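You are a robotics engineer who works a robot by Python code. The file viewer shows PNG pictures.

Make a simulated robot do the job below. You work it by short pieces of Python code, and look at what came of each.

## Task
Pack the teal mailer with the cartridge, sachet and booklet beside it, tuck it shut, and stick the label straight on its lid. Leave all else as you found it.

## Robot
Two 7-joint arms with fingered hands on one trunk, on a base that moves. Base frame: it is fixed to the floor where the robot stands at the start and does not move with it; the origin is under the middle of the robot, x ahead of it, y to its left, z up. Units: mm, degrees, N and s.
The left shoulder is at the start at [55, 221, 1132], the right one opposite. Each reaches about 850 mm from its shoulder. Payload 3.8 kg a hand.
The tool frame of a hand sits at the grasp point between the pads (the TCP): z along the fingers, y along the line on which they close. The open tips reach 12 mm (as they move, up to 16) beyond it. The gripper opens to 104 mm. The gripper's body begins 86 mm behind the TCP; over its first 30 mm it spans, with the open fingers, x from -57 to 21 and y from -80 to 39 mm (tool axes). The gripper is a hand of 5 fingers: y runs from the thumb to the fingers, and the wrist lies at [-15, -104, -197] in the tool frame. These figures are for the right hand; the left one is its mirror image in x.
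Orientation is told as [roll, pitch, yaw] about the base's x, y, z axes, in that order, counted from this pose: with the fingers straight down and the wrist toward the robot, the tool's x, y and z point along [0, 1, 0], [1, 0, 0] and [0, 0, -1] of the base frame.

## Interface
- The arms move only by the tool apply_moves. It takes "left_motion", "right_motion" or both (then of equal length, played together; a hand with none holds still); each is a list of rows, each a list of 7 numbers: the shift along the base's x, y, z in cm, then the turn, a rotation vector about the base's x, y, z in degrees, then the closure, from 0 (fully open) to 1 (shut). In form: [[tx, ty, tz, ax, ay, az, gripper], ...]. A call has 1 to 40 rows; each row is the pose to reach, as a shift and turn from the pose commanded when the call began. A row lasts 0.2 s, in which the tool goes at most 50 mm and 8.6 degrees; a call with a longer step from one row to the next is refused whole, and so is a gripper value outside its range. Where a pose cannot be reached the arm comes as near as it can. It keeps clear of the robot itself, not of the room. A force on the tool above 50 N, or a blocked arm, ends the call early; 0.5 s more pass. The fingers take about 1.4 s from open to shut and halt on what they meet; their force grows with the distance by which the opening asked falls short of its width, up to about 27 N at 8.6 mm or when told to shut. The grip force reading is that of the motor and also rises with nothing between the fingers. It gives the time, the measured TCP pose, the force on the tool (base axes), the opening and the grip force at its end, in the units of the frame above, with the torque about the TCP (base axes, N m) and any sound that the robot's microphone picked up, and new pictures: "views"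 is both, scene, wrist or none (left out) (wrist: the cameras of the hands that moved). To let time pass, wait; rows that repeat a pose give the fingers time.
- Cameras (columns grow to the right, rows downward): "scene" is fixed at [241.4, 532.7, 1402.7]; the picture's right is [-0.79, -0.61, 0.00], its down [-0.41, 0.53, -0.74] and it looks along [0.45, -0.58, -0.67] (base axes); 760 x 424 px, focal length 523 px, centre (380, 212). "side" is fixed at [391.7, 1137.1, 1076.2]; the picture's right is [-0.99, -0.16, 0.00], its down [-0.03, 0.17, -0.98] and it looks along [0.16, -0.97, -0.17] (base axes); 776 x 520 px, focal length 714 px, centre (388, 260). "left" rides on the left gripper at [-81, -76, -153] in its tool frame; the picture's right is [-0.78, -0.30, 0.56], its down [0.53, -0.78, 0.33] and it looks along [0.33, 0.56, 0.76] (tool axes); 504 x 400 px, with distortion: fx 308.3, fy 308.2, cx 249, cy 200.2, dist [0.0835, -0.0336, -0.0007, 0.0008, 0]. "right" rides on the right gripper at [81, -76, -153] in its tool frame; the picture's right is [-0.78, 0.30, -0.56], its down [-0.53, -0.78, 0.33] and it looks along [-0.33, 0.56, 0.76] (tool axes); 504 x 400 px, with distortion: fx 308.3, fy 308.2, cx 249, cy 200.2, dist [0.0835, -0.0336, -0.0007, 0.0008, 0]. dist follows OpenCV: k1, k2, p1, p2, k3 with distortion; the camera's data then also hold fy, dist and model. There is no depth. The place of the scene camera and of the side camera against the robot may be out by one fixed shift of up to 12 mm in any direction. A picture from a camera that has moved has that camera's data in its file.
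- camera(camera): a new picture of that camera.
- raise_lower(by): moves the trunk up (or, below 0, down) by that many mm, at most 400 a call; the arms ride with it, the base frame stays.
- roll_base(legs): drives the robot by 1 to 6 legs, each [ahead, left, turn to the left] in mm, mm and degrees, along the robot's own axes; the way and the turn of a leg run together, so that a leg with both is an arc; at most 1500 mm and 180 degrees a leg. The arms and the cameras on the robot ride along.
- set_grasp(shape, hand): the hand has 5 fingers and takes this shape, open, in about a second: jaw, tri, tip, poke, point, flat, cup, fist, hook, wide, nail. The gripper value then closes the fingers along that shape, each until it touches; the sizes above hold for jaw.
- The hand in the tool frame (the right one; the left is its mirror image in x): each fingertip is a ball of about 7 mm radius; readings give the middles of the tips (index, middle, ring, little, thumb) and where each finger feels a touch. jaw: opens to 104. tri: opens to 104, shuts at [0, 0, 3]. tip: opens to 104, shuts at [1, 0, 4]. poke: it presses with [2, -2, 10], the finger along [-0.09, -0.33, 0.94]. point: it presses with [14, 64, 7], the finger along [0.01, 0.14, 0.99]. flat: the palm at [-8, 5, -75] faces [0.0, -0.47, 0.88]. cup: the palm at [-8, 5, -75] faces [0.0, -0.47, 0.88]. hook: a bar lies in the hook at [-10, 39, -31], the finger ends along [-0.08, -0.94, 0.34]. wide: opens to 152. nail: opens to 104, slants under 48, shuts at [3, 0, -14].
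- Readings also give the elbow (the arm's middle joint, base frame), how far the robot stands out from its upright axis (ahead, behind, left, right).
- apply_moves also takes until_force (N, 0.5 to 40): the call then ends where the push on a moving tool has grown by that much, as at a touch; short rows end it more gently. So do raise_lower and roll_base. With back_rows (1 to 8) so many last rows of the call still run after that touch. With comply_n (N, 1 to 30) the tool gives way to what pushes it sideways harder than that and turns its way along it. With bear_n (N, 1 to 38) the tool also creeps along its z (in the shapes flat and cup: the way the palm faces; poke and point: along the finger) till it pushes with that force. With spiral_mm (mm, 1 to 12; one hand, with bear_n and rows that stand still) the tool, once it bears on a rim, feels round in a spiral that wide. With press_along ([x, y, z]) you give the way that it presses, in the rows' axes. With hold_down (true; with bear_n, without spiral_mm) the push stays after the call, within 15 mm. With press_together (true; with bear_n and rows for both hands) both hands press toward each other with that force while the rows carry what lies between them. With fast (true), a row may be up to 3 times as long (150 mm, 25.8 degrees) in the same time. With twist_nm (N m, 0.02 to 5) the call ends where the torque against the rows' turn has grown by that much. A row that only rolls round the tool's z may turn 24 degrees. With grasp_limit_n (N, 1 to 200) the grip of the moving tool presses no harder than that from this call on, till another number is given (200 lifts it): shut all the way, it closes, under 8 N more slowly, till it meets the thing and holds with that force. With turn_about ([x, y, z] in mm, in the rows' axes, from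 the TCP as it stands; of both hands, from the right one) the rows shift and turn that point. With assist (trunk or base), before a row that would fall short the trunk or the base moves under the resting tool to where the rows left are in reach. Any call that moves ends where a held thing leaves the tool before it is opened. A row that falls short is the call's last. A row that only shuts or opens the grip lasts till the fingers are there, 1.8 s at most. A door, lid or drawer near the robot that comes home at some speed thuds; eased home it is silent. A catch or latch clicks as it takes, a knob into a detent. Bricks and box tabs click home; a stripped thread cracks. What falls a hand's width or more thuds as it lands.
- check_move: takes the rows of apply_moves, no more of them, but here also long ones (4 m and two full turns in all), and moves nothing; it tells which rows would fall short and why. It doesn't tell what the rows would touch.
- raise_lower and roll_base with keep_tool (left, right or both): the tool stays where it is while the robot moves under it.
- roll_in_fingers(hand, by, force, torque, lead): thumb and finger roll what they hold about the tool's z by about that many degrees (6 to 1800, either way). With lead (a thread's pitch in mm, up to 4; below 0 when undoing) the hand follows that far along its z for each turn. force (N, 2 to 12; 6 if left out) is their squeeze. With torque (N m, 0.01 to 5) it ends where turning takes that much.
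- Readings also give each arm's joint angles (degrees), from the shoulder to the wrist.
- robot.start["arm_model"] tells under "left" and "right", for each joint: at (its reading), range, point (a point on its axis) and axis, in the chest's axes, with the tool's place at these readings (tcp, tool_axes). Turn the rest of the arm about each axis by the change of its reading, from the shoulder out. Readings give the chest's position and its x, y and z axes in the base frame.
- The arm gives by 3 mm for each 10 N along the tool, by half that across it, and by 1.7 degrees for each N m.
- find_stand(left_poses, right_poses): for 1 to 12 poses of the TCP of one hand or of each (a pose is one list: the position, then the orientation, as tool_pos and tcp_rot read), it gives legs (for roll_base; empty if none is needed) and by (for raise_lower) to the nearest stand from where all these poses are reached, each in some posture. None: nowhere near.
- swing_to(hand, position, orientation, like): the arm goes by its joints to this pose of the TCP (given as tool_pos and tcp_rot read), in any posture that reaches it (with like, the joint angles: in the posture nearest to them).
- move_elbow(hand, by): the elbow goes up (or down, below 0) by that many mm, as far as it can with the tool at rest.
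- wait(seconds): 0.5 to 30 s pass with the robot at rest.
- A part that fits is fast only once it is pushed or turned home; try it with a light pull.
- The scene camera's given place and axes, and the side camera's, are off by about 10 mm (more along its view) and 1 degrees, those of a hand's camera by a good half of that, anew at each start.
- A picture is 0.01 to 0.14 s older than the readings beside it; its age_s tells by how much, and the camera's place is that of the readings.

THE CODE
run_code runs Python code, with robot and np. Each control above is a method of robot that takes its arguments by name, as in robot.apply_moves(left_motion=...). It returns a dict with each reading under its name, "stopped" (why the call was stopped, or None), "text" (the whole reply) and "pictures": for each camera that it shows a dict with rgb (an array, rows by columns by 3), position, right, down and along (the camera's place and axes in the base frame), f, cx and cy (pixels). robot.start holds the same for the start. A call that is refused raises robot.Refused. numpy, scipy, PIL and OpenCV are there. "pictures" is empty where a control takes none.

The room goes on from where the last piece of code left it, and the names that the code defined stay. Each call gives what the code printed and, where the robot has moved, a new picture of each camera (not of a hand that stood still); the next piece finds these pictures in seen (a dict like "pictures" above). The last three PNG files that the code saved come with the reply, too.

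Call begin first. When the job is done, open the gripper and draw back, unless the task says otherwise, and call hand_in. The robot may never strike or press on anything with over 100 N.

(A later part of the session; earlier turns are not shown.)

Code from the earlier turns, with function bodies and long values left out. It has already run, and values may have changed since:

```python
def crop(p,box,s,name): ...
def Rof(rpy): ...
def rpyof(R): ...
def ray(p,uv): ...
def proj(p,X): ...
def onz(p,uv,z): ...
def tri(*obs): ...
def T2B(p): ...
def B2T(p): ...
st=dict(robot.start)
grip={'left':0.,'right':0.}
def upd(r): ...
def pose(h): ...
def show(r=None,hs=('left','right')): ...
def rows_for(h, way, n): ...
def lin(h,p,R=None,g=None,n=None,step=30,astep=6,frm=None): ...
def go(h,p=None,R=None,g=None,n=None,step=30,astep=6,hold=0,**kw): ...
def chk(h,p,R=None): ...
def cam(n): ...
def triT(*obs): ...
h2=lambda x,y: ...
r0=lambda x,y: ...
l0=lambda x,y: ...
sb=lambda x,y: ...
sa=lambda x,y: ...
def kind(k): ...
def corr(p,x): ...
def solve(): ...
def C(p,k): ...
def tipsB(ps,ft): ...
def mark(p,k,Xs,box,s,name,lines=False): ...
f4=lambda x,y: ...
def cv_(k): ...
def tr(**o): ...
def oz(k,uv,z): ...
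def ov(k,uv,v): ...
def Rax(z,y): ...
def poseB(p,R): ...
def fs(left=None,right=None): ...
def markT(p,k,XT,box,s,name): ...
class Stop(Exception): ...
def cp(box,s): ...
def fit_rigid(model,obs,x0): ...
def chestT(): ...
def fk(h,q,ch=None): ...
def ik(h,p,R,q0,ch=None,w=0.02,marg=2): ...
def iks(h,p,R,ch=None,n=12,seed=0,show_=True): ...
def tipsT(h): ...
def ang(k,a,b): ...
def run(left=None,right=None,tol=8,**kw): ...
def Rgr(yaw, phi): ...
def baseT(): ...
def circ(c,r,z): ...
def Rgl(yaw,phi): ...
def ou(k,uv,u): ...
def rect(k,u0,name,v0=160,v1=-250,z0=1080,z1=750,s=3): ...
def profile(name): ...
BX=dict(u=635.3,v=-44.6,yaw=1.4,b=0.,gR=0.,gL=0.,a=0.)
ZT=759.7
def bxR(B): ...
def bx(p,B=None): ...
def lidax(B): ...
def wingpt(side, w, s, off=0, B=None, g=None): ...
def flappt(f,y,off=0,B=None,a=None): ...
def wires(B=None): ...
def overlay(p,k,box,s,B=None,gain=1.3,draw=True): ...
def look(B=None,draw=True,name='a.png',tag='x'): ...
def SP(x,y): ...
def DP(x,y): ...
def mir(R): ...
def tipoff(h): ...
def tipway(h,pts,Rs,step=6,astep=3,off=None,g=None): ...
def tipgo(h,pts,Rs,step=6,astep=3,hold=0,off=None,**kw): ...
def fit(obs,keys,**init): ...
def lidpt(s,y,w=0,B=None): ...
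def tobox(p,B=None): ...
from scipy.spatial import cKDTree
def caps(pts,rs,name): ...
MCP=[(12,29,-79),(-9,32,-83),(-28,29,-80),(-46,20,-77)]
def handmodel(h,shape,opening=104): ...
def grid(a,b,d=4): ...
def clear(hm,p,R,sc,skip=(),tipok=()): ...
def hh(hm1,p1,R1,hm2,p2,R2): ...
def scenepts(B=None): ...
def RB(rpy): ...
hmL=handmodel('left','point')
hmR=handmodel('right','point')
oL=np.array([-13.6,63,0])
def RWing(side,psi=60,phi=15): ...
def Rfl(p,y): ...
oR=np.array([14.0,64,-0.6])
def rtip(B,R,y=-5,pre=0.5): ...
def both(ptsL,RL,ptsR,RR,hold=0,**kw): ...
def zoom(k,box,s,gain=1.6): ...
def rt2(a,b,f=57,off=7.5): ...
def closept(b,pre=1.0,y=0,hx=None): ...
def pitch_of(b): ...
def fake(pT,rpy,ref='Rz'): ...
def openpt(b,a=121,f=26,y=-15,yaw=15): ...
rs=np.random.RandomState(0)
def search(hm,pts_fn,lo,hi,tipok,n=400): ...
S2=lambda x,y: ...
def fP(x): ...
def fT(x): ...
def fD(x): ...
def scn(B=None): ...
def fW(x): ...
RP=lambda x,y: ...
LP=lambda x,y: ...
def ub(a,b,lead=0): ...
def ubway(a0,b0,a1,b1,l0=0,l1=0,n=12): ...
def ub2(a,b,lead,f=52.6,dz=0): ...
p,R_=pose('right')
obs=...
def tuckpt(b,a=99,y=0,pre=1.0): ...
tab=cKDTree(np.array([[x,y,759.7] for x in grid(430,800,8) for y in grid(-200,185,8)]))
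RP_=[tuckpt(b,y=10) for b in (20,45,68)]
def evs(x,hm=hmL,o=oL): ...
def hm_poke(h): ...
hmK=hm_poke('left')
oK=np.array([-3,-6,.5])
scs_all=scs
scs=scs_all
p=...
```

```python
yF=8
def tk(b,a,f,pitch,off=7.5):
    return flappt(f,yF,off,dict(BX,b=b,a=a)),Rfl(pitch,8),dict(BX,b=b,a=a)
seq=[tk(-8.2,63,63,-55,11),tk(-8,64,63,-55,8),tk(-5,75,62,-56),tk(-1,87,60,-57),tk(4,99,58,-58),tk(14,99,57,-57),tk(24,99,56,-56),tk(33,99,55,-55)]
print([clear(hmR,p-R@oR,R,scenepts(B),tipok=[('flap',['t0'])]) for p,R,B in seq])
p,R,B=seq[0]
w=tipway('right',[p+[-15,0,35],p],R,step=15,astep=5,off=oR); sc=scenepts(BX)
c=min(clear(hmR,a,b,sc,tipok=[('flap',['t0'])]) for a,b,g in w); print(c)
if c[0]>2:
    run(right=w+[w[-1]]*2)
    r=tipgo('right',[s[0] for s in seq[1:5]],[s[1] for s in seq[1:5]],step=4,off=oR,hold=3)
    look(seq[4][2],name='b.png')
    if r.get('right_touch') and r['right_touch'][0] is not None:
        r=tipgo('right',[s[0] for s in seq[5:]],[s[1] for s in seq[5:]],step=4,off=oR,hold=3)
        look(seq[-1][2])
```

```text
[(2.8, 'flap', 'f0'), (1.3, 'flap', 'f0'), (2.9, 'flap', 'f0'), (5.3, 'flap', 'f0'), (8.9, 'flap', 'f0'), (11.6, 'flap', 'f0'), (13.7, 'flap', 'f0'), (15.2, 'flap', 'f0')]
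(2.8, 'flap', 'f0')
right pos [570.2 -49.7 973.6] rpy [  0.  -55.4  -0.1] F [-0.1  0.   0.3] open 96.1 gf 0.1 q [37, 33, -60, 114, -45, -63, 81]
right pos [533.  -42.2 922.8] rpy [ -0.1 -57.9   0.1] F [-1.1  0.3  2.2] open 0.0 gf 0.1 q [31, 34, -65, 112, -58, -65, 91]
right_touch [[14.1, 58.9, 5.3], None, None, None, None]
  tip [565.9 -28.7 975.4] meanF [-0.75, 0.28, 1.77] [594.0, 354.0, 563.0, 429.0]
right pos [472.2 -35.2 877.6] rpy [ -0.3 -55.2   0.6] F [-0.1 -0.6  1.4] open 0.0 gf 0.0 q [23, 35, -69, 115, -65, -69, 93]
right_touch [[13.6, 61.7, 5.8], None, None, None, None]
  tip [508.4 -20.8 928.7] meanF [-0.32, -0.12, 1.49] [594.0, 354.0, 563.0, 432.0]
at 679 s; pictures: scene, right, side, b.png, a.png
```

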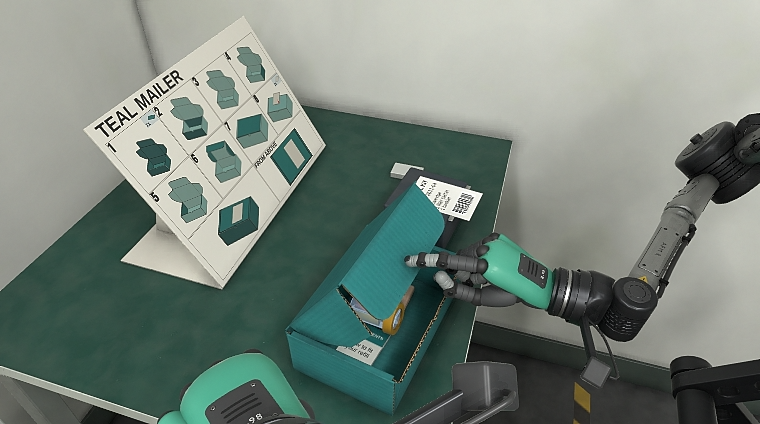

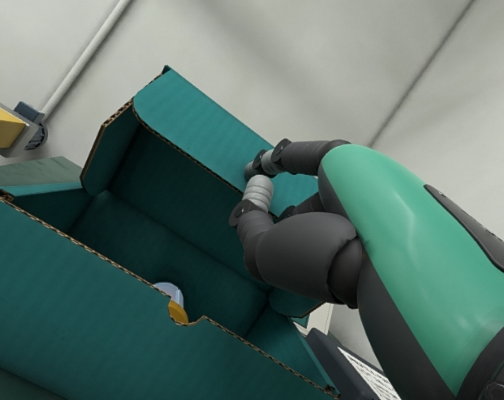

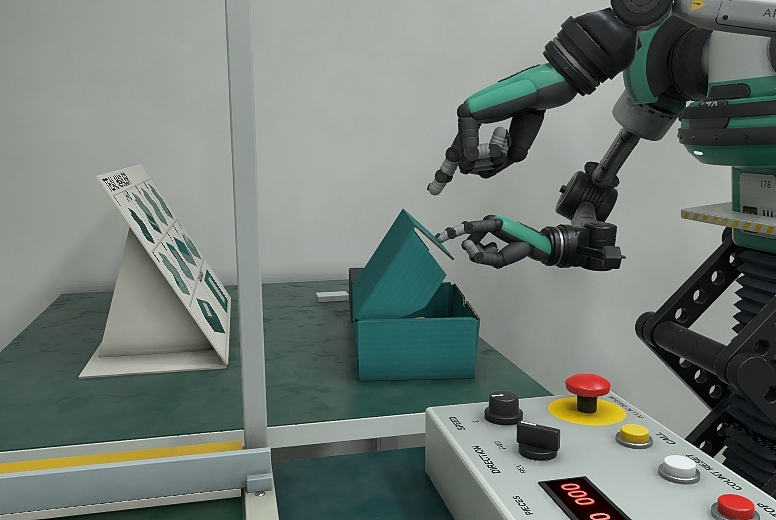

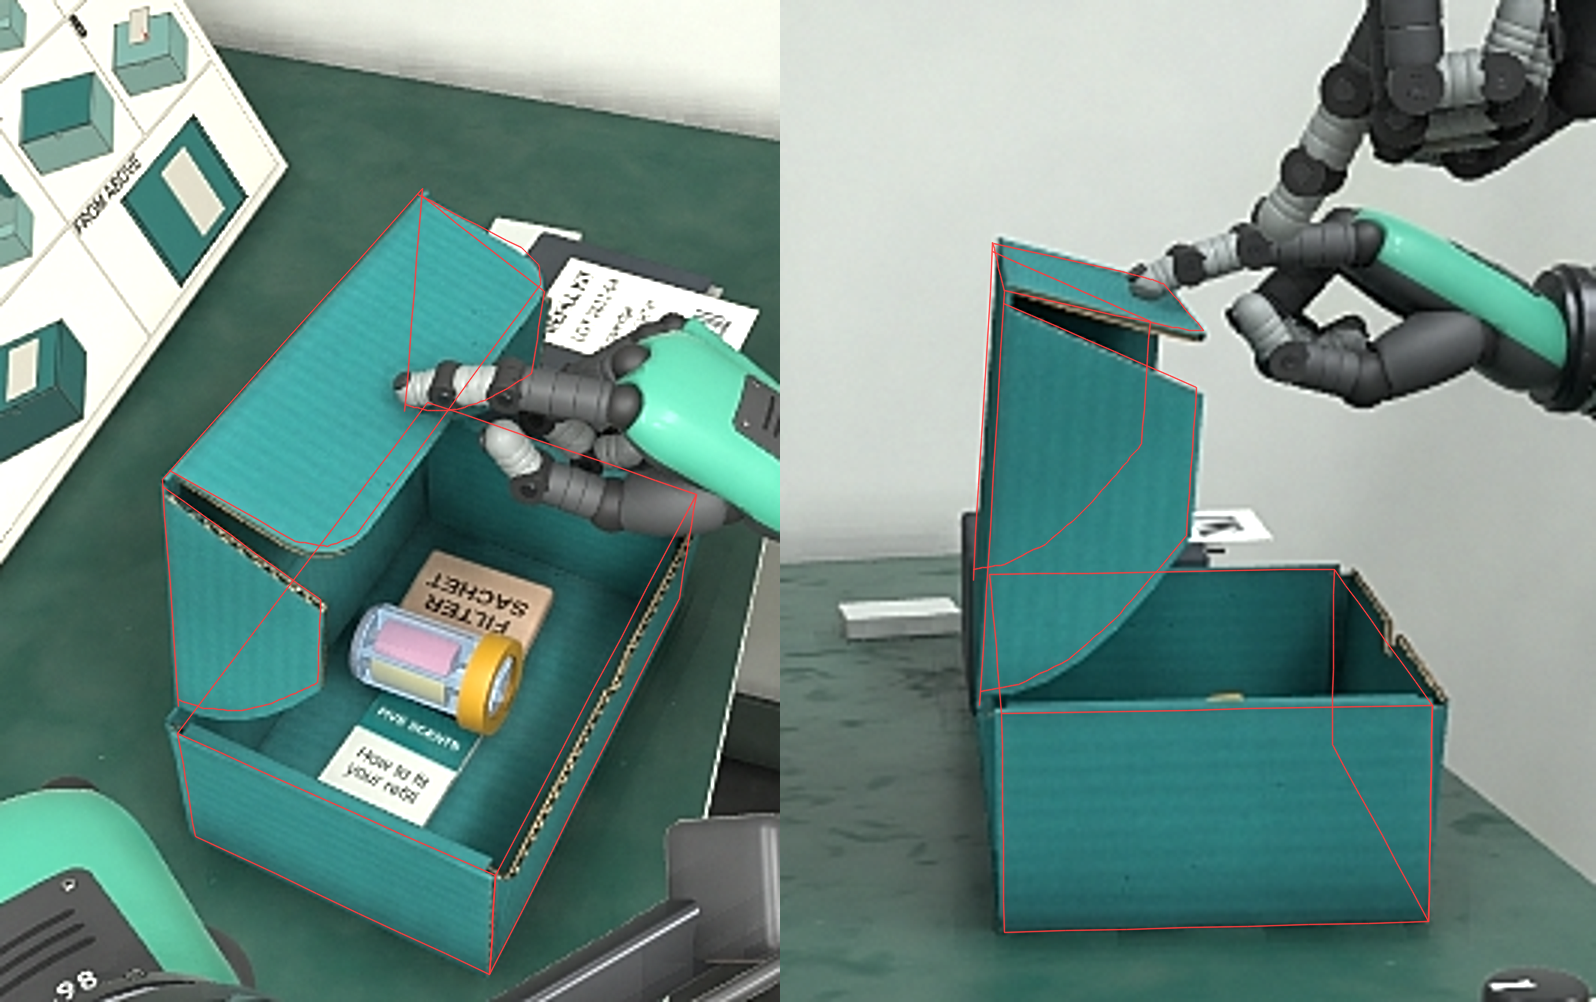

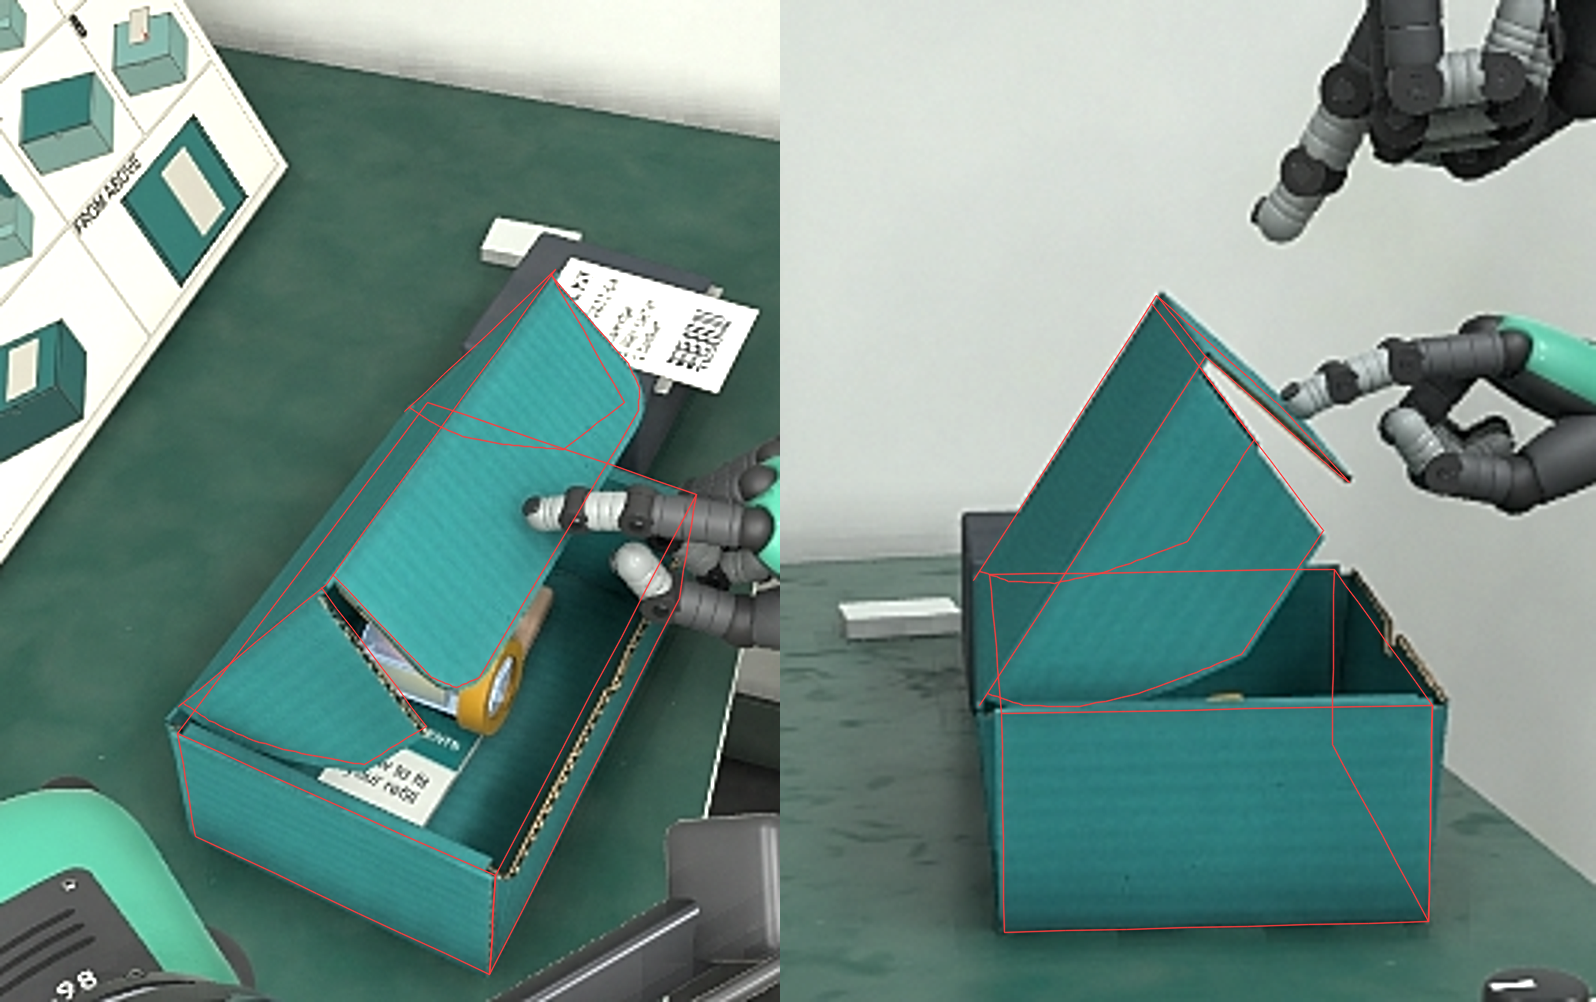

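```python
seq=[tk(40,99,54,-55),tk(48,99,52,-54,8),tk(56,99.5,50,-53,8.5)]
print([clear(hmR,p-R@oR,R,scenepts(B),tipok=[('flap',['t0'])]) for p,R,B in seq])
r=tipgo('right',[s[0] for s in seq],[s[1] for s in seq],step=4,off=oR,hold=4)
look(seq[-1][2])
```

```text
[(15.9, 'flap', 'f0'), (16.9, 'flap', 'f0'), (17.4, 'flap', 'f0')]
right pos [447.3 -32.2 826. ] rpy [  0.3 -53.1  -0.3] F [-1.6 -1.   1.4] open 96.1 gf 0.0 q [20, 33, -72, 109, -70, -71, 99]
right_touch [[9.7, 68.0, 4.8], None, None, None, None]
  tip [484.3 -19.8 875.5] meanF [-1.31, 0.14, 1.06] [594.0, 354.0, 563.0, 425.0]
at 683 s; pictures: scene, right, side, a.png
```

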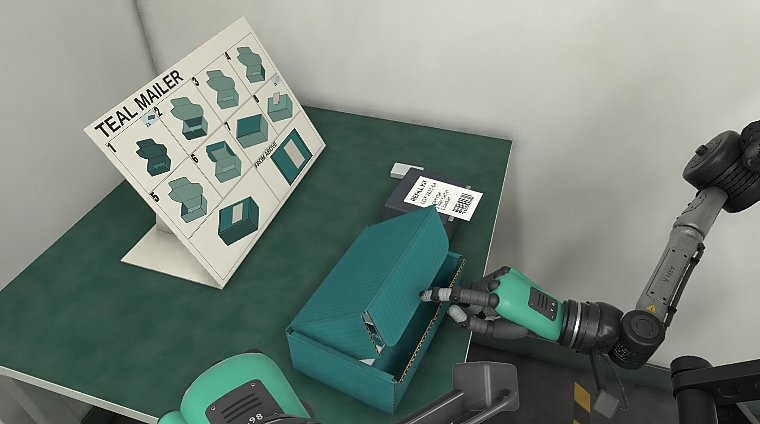

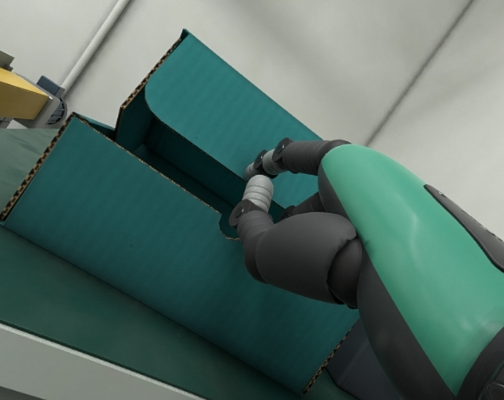

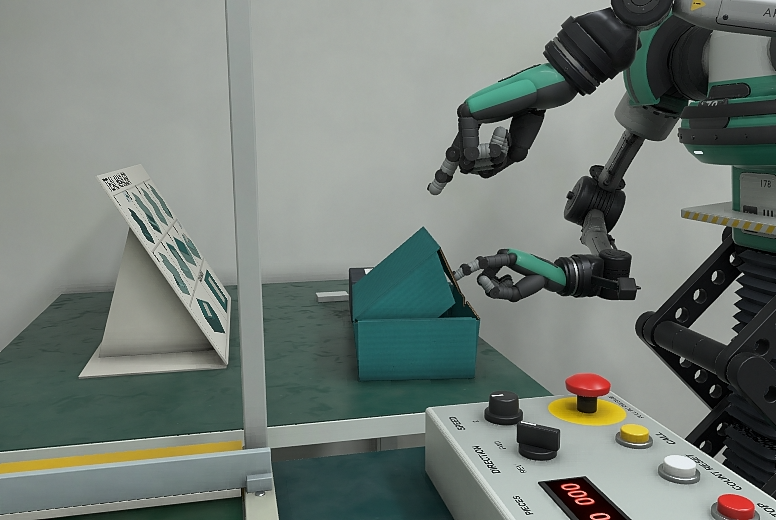

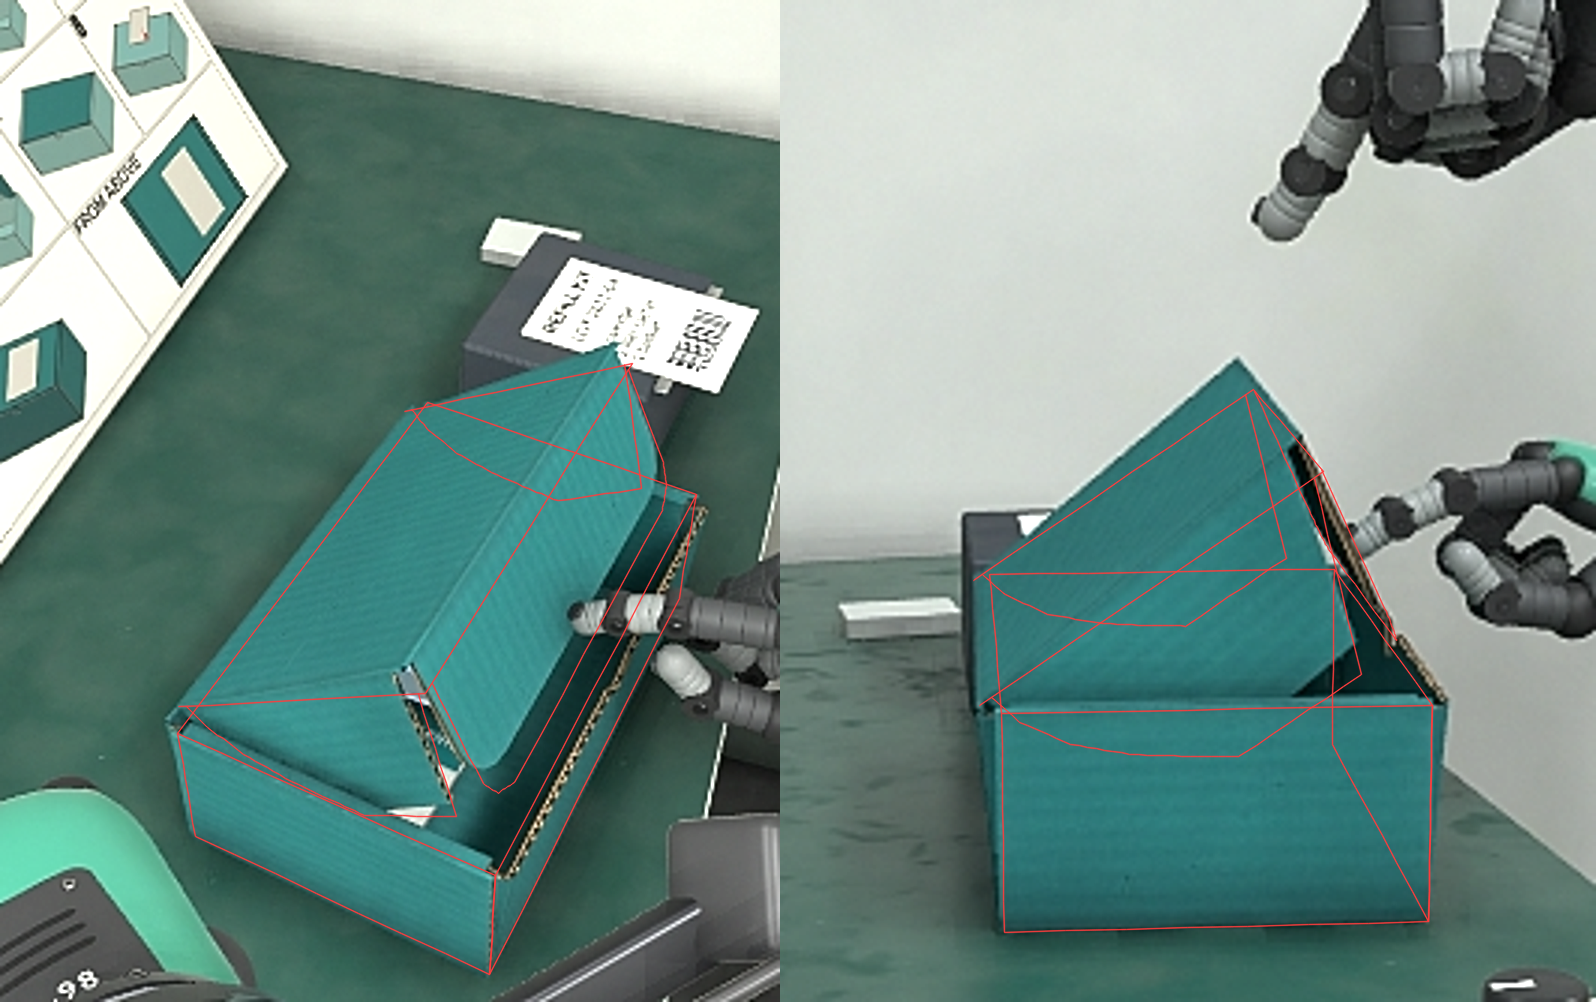

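```python
fit([('Sx','cL',SP(402,668)),('Sx','cR',SP(612,343)),('Dx','cL',DP(1298,438)),('Dx','cR',DP(1237,360))],['b','hx'],b=50)
q=tobox(tipsT('right')[0]); cr=tobox(lidpt(145,0)); dv=q-cr; L_=np.hypot(dv[0],dv[2]); th=np.degrees(np.arctan2(-dv[0],dv[2]))+np.degrees(np.arcsin(10/L_))
print('f',np.sqrt(L_**2-100),'a',th-BX['b']); BX['a']=th-BX['b']
Rl=Rfl(-25,-50); sc=scenepts(BX)
def ltop(b,s=122,y=55,pre=0): return lidpt(s,y,-(8.5-pre),dict(BX,b=b))
pts=[ltop(BX['b'])+[-10,60,70],ltop(BX['b'],pre=-14),ltop(BX['b'],pre=-4)]
wl=tipway('left',pts,Rl,step=20,astep=5,off=oL)
print(min(clear(hmL,a,b,sc,tipok=[('lid',['t0'])]) for a,b,g in wl),min(hh(hmL,a,b,hmR,*pose('right')) for a,b,g in wl))
for b in (60,70,80,90): print(b,clear(hmL,ltop(b)-Rl@oL,Rl,scenepts(dict(BX,b=b,a=90)),tipok=[('lid',['t0'])]),hh(hmL,ltop(b)-Rl@oL,Rl,hmR,*pose('right')))
print(robot.check_move(left_motion=rows_for('left',wl,len(wl)))['text'][:60])
```

```text
{'u': 624.0, 'v': -45.6, 'yaw': -7.9, 'b': 50.7, 'gR': 93.8, 'gL': 90.2, 'a': 63, 'hx': 8.2} res [2.5 0.7 0.4 1.6]
f 66.01522551654276 a 103.2428930241193
(-1.8, 'lid', 't4') (78.9, 't0', 't0')
60 (-1.4, 'wingL', 'f1') (60.1, 't0', 't0')
70 (1.0, 'lid', 'f1') (47.8, 't0', 't0')
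80 (3.8, 'lid', 'f1') (43.3, 't0', 't0')
90 (1.5, 'walls', 'f1') (45.5, 'f0', 't0')
every row is in reach
left fingertips at the last pose, as n
at 683 s; pictures: scene, side
```

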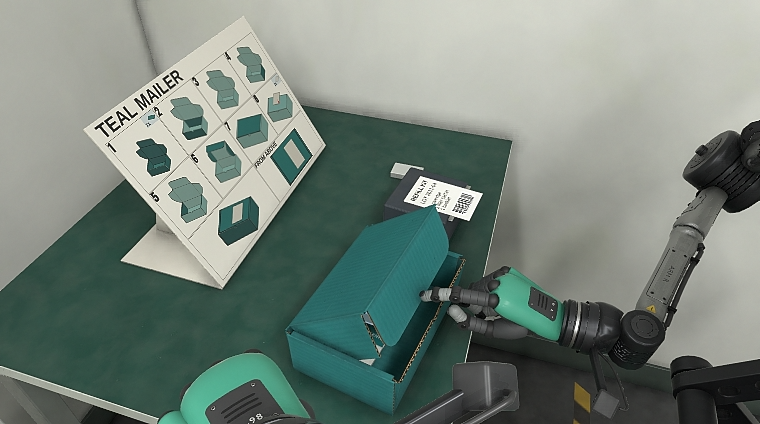

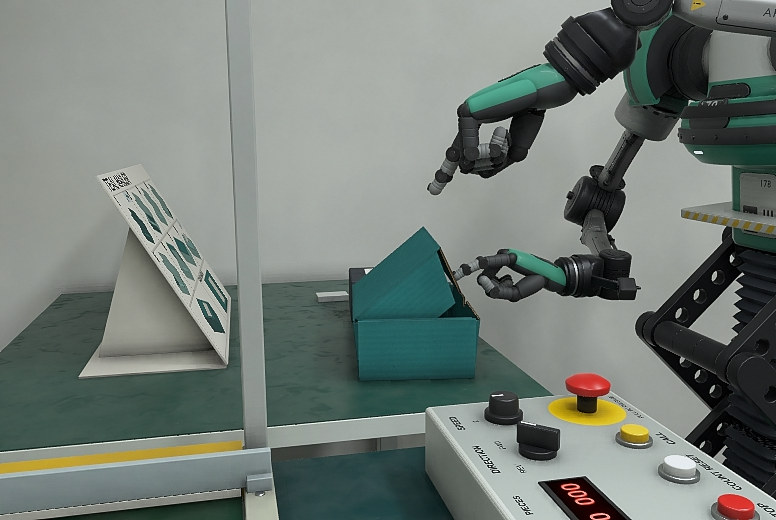

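```python
def guide(b):
    a=float(np.interp(b,[50.7,56,66],[103,99.5,98.5])); f=float(np.interp(b,[50.7,60,66],[66,55,45]))
    return flappt(f,yF,10,dict(BX,b=b,a=a))
Rr_=pose('right')[1]
bs=(50.7,58,66); scs=[scenepts(dict(BX,b=b,a=99)) for b in bs]; sc90=scenepts(dict(BX,b=90,a=88))
res=[]
for pl in (-8,-15,-22):
    for yl in (-15,-30,-45):
        for ro in (0,10):
            R=RB([ro,pl,yl]); c=[]
            for b,s_ in zip(bs,scs):
                p=ltop(b,132,50)-R@oL; c+=[clear(hmL,p,R,s_,tipok=[('lid',['t0']),('flap',['t0'])]),hh(hmL,p,R,hmR,guide(b)-Rr_@oR,Rr_)]
            c.append(clear(hmL,ltop(90,132,50)-R@oL,R,sc90,tipok=[('lid',['t0']),('flap',['t0'])]))
            res.append((min(c),ro,pl,yl))
for x in sorted(res,reverse=True)[:6]: print(x)
print([tobox(guide(b)).tolist() for b in (50.7,56,60,63,66)])
```

```text
((11.4, 'flap', 'f0'), 0, -8, -45)
((10.9, 'flap', 'f0'), 0, -8, -30)
((10.7, 'flap', 'f0'), 0, -8, -15)
((10.0, 'flap', 'f0'), 10, -8, -15)
((9.9, 'lid', 'f0'), 10, -8, -45)
((9.8, 'lid', 'f0'), 10, -8, -30)
[[-142.3, 8.0, 875.6], [-145.9, 8.0, 869.4], [-146.4, 8.0, 863.2], [-146.2, 8.0, 860.0], [-146.0, 8.0, 856.8]]
at 683 s; pictures: none, as the robot has not moved
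```

```python
Rl=RB([0,-12,-40]); sc=scenepts(BX); b0=BX['b']
pts=[ltop(b0,132,50)+[-10,60,70],ltop(b0,132,50,pre=-14),ltop(b0,132,50,pre=-3)]
wl=tipway('left',pts,Rl,step=15,astep=5,off=oL)
c=min(clear(hmL,a,b,sc,tipok=[('lid',['t0'])]) for a,b,g in wl); print(c)
if c[0]>3:
    run(left=wl+[wl[-1]]*2); print(tobox(tipsT('left')[0]),tobox(pts[-1]))
    bb=np.linspace(b0,59,10)[1:]
    wl,wr=both([ltop(b,132,50,pre=1) for b in bb],[Rl]*len(bb),[guide(max(b0,b-1)) for b in bb],[Rr_]*len(bb),hold=3)
    r=run(left=wl,right=wr); print(B2T(r['left_mean force']),B2T(r['right_mean force']),tobox(tipsT('right')[0]))
    look(dict(BX,b=59,a=99.5))
```

```text
(8.6, 'flap', 't0')
left pos [512.5  71.5 917.6] rpy [  0.1 -11.9 -47.9] F [ 0.4  0.4 -0.3] open 95.8 gf 0.0 q [54, 48, -57, 110, 59, -50, 7]
right_touch [[11.2, 68.3, 6.3], None, None, None, None]
[-87.6  49.2 933.1] [-86.7  50.  931. ]
left pos [500.3  72.  899.5] rpy [  0.  -12.  -47.9] F [ 1.3 -0.3  1.6] open 95.8 gf 0.1 q [51, 49, -58, 112, 57, -48, 8]
right pos [441.6 -31.6 813. ] rpy [  0.2 -53.1  -0.3] F [-1.3  1.   0.2] open 0.0 gf 0.1 q [19, 33, -73, 107, -71, -71, 101]
left_touch [[-16.2, 59.3, 4.4], None, None, None, None]
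right_touch [[10.5, 69.0, 5.1], None, None, None, None]
[ 0.7 -0.3  1.5] [-1.6  0.2 -0.1] [-147.2    7.6  863. ]
at 690 s; pictures: scene, right, left, side, a.png
```

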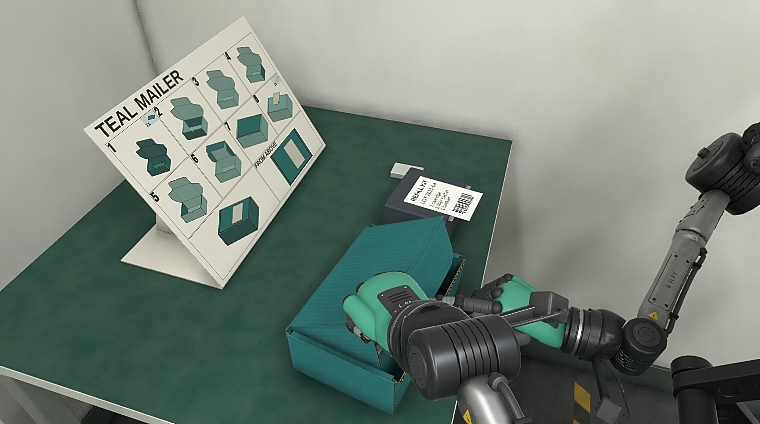

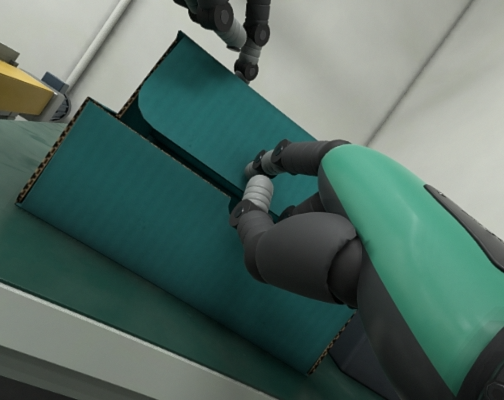

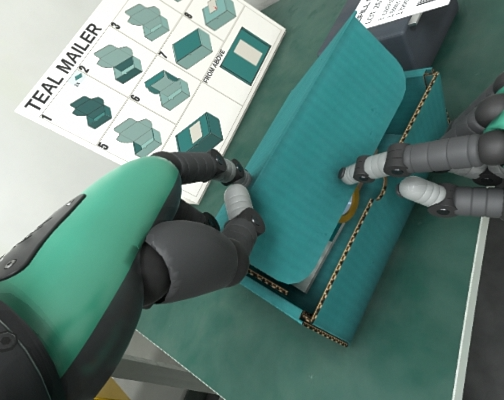

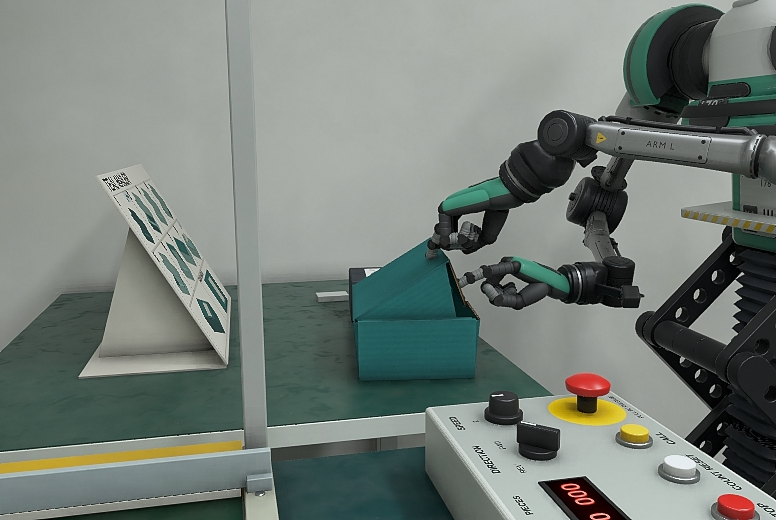

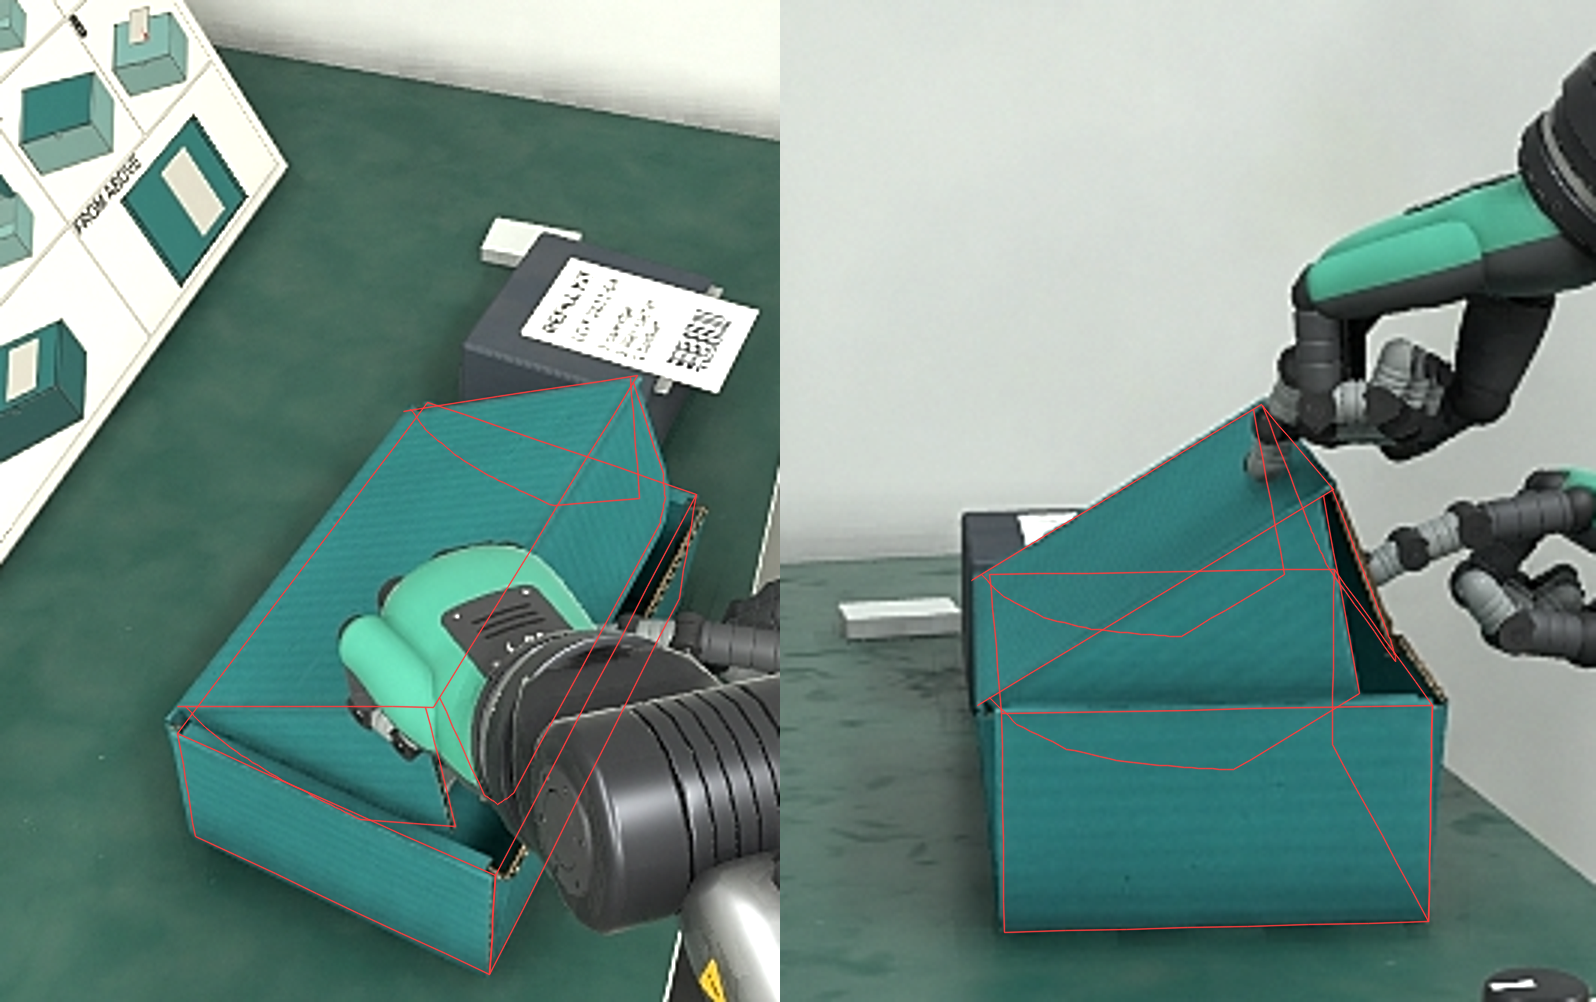

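```python
bb=np.linspace(59,69,9)[1:]
g_=[bx([np.interp(b,[59,64,69],[-147,-149,-153]),yF,np.interp(b,[59,69],[863,859])]) for b in bb]
wl,wr=both([ltop(b,132,50,pre=1) for b in bb],[Rl]*len(bb),g_,[Rr_]*len(bb),hold=3)
r=run(left=wl,right=wr); print(B2T(r['left_mean force']),B2T(r['right_mean force']))
if np.linalg.norm(r['left_mean force'])<4:
    tipgo('right',[bx([-170,yF,861]),bx([-200,-30,880])],Rr_,step=5,off=oR,hold=1)
    look(dict(BX,b=69,a=94),name='b.png')
    for b in (75,80,84,87):
        r=tipgo('left',[ltop(b,131,50,pre=1)],Rl,step=3,off=oL,hold=3)
        if 'heard' in r: print('HEARD',r['heard'])
        if np.linalg.norm(r['left_mean force'])>6: break
    look(dict(BX,b=b,a=85))
```

```text
left pos [488.9  73.2 879.3] rpy [ -0.1 -12.  -47.7] F [1.3 0.5 1.3] open 95.8 gf 0.1 q [48, 50, -59, 113, 54, -45, 9]
right pos [437.3 -29.2 808.4] rpy [  0.3 -52.9  -0.2] F [ 0.4  0.4 -0.6] open 96.1 gf 0.1 q [18, 32, -74, 106, -72, -71, 102]
left_touch [[-14.8, 59.4, 4.1], None, None, None, None]
[ 1.2 -0.4  1.7] [ 0.2  0.1 -0.2]
right pos [381.9 -63.4 827.2] rpy [  0.3 -52.9  -0.2] F [-0.5  0.1  0.7] open 96.1 gf 0.1 q [14, 42, -76, 118, -76, -76, 101]
left_touch [[-14.6, 59.6, 4.7], None, None, None, None]
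  tip [419.1 -50.4 877. ] meanF  [539.0, 354.0, 505.0, 460.0]
left pos [484.5  75.6 867.9] rpy [  0.1 -12.1 -48.3] F [ 0.3 -0.3  0.3] open 95.8 gf 0.0 q [48, 51, -60, 113, 54, -43, 9]
left_touch [[-15.0, 59.9, 6.0], None, None, None, None]
  tip [514.6  20.1 881.1] meanF [0.54, -0.83, 1.31] [535.0, 354.0, 507.0, 460.0]
left pos [481.6  75.4 856.1] rpy [  0.2 -11.9 -47.8] F [0.4 0.9 1.8] open 95.8 gf 0.0 q [47, 51, -61, 113, 51, -42, 10]
left_touch [[-14.2, 60.9, 5.7], None, None, None, None]
  tip [512.6  20.3 869.2] meanF [-0.14, 0.29, 1.23] [532.0, 354.0, 506.0, 460.0]
left pos [478.3  76.  845.9] rpy [ -0.2 -11.8 -47.6] F [ 0.4 -0.6  1.1] open 0.0 gf 0.0 q [46, 50, -61, 112, 51, -41, 10]
left_touch [[-14.3, 60.7, 6.0], None, None, None, None]
  tip [509.4  21.  859. ] meanF [0.65, 0.02, 1.35] [530.0, 354.0, 506.0, 460.0]
left pos [479.6  74.7 839.7] rpy [  0.2 -12.4 -48.1] F [ 0.4 -0.6  1.4] open 0.0 gf 0.1 q [45, 50, -62, 112, 50, -40, 9]
left_touch [[-14.0, 60.0, 6.7], None, None, None, None]
  tip [510.3  19.6 852.1] meanF [0.21, 0.25, 1.56] [530.0, 354.0, 505.0, 460.0]
at 702 s; pictures: scene, right, left, side, b.png, a.png
```

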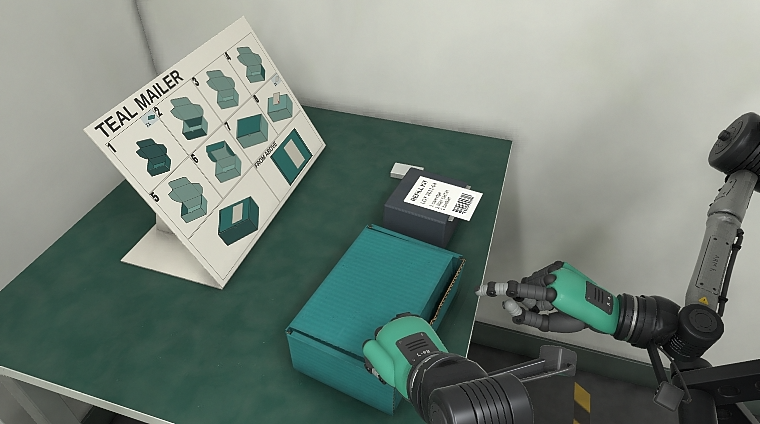

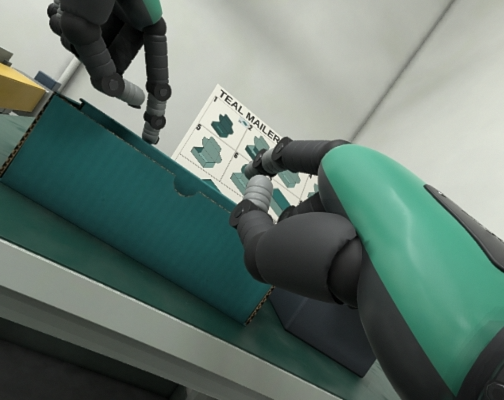

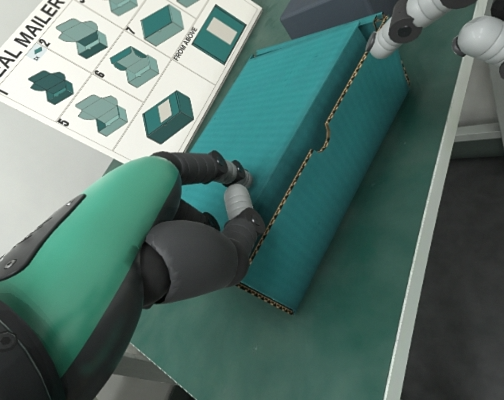

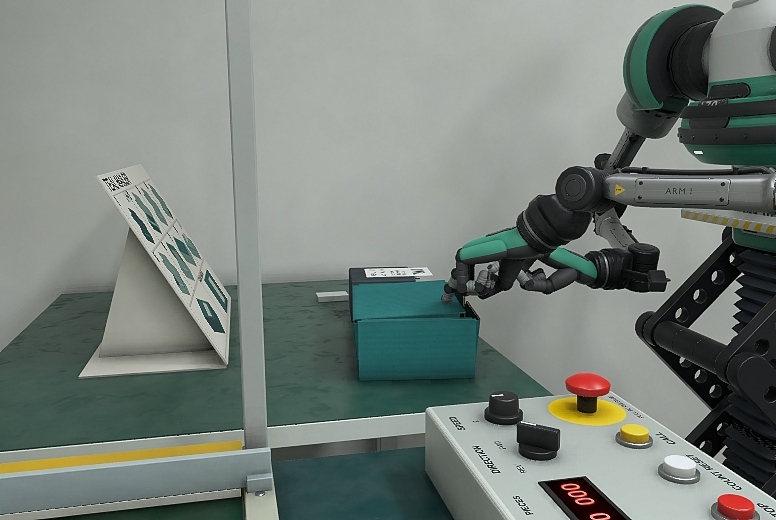

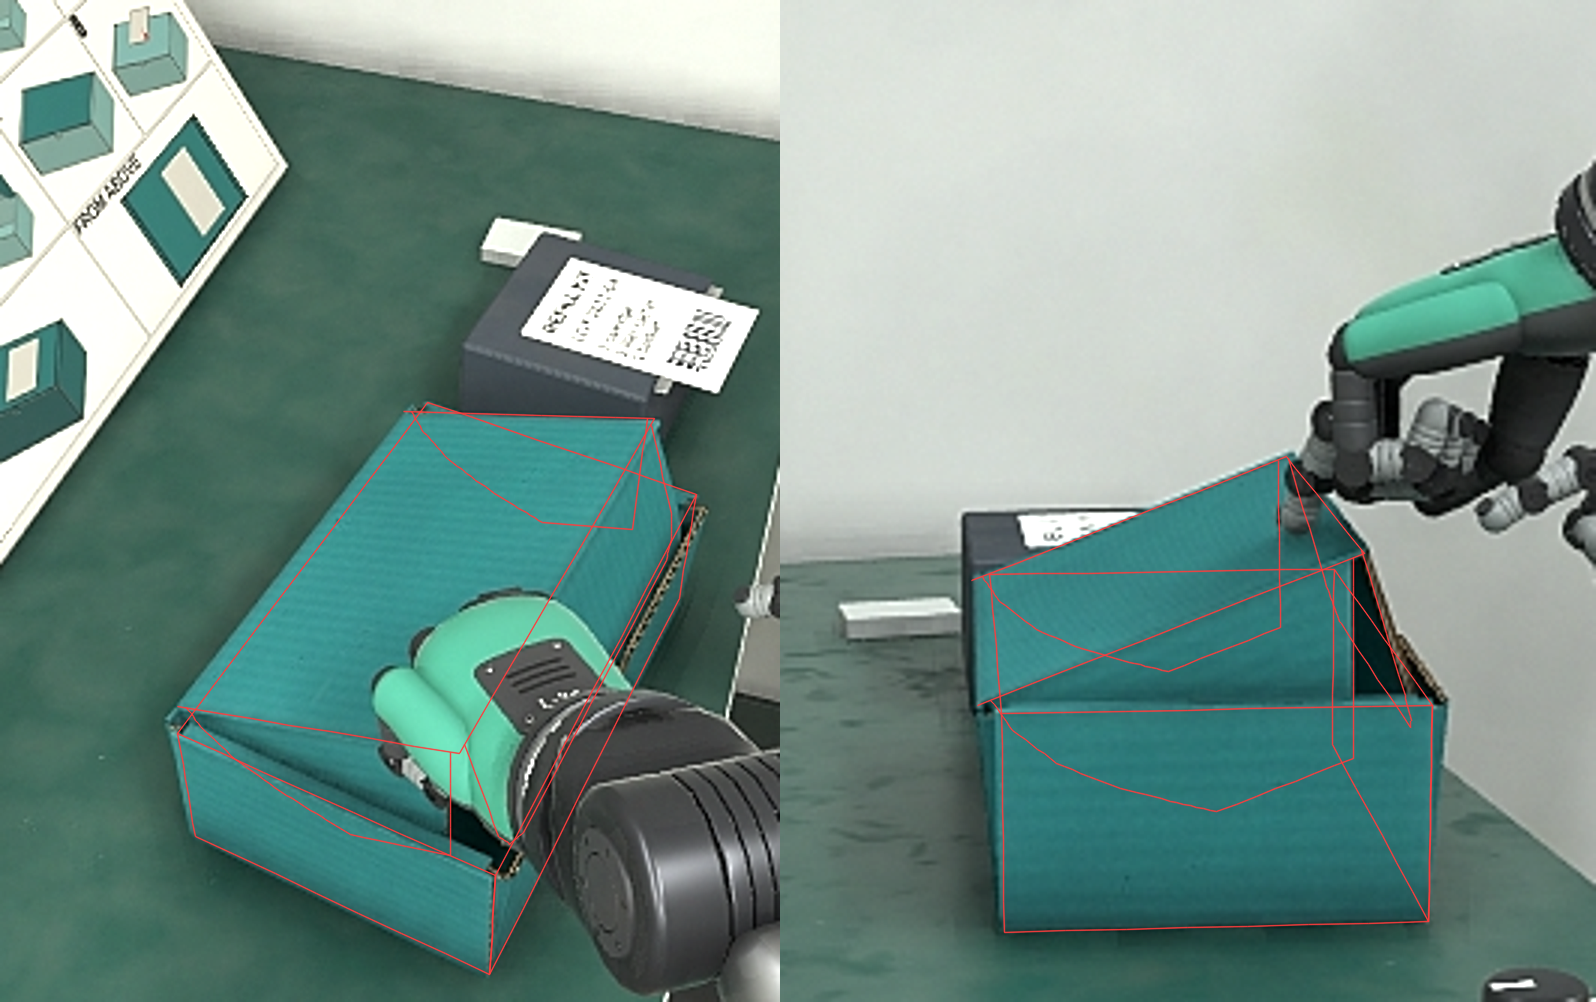

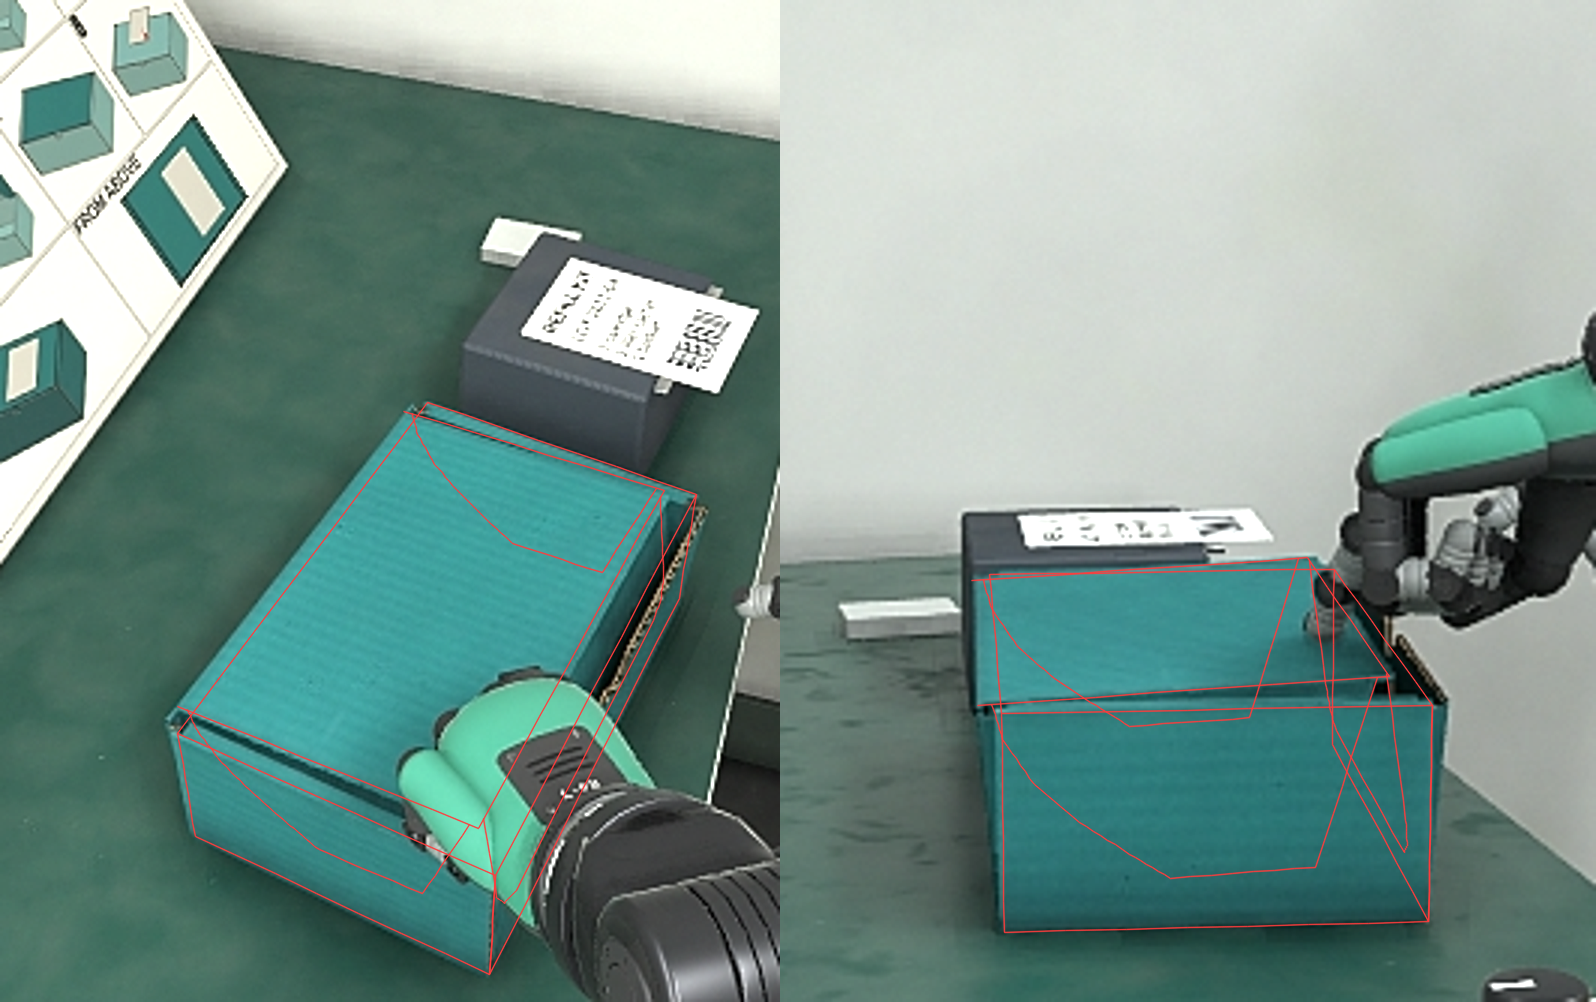

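```python
for b in (88.5,90,91.2,92.4):
    r=tipgo('left',[ltop(b,131,50,pre=1)],Rl,step=1.5,off=oL,hold=3)
    if 'heard' in r: print('HEARD',r['heard'])
    if np.linalg.norm(r['left_mean force'])>6: break
print(b); look(dict(BX,b=90,a=82))
```

```text
left pos [478.6  75.7 836.5] rpy [ -0.1 -11.8 -48.1] F [ 0.1 -0.3  1.2] open 96.3 gf 0.1 q [45, 50, -62, 111, 51, -40, 8]
left_touch [[-14.6, 60.8, 6.3], None, None, None, None]
  tip [508.3  21.  849.6] meanF [0.96, -0.06, 1.33] [530.0, 354.0, 504.0, 460.0]
left pos [477.2  76.6 834.2] rpy [ -0.1 -11.6 -48. ] F [ 0.  -0.2  0.3] open 96.3 gf 0.0 q [45, 50, -62, 111, 50, -40, 9]
left_touch [[-13.4, 61.6, 6.8], None, None, None, None]
  tip [507.1  21.4 847.4] meanF [0.31, -0.29, 1.09] [529.0, 354.0, 504.0, 460.0]
left pos [478.   76.4 829.3] rpy [  0.1 -12.5 -47.7] F [-0.2 -0.3  0.3] open 96.3 gf 0.0 q [44, 50, -62, 111, 49, -38, 10]
left_touch [[-13.3, 59.8, 6.4], None, None, None, None]
  tip [508.1  21.5 843.4] meanF [-0.14, -0.06, 1.03] [528.0, 354.0, 504.0, 460.0]
left pos [478.9  74.  827.7] rpy [ -0.2 -12.4 -48. ] F [-1.1  1.5  2.9] open 0.0 gf 0.0 q [44, 50, -62, 110, 50, -38, 8]
left_touch [[-12.4, 62.1, 4.9], None, None, None, None]
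  tip [508.8  18.9 841.8] meanF [-0.43, 1.92, 3.74] [529.0, 354.0, 504.0, 460.0]
92.4
at 708 s; pictures: scene, left, side, a.png
```

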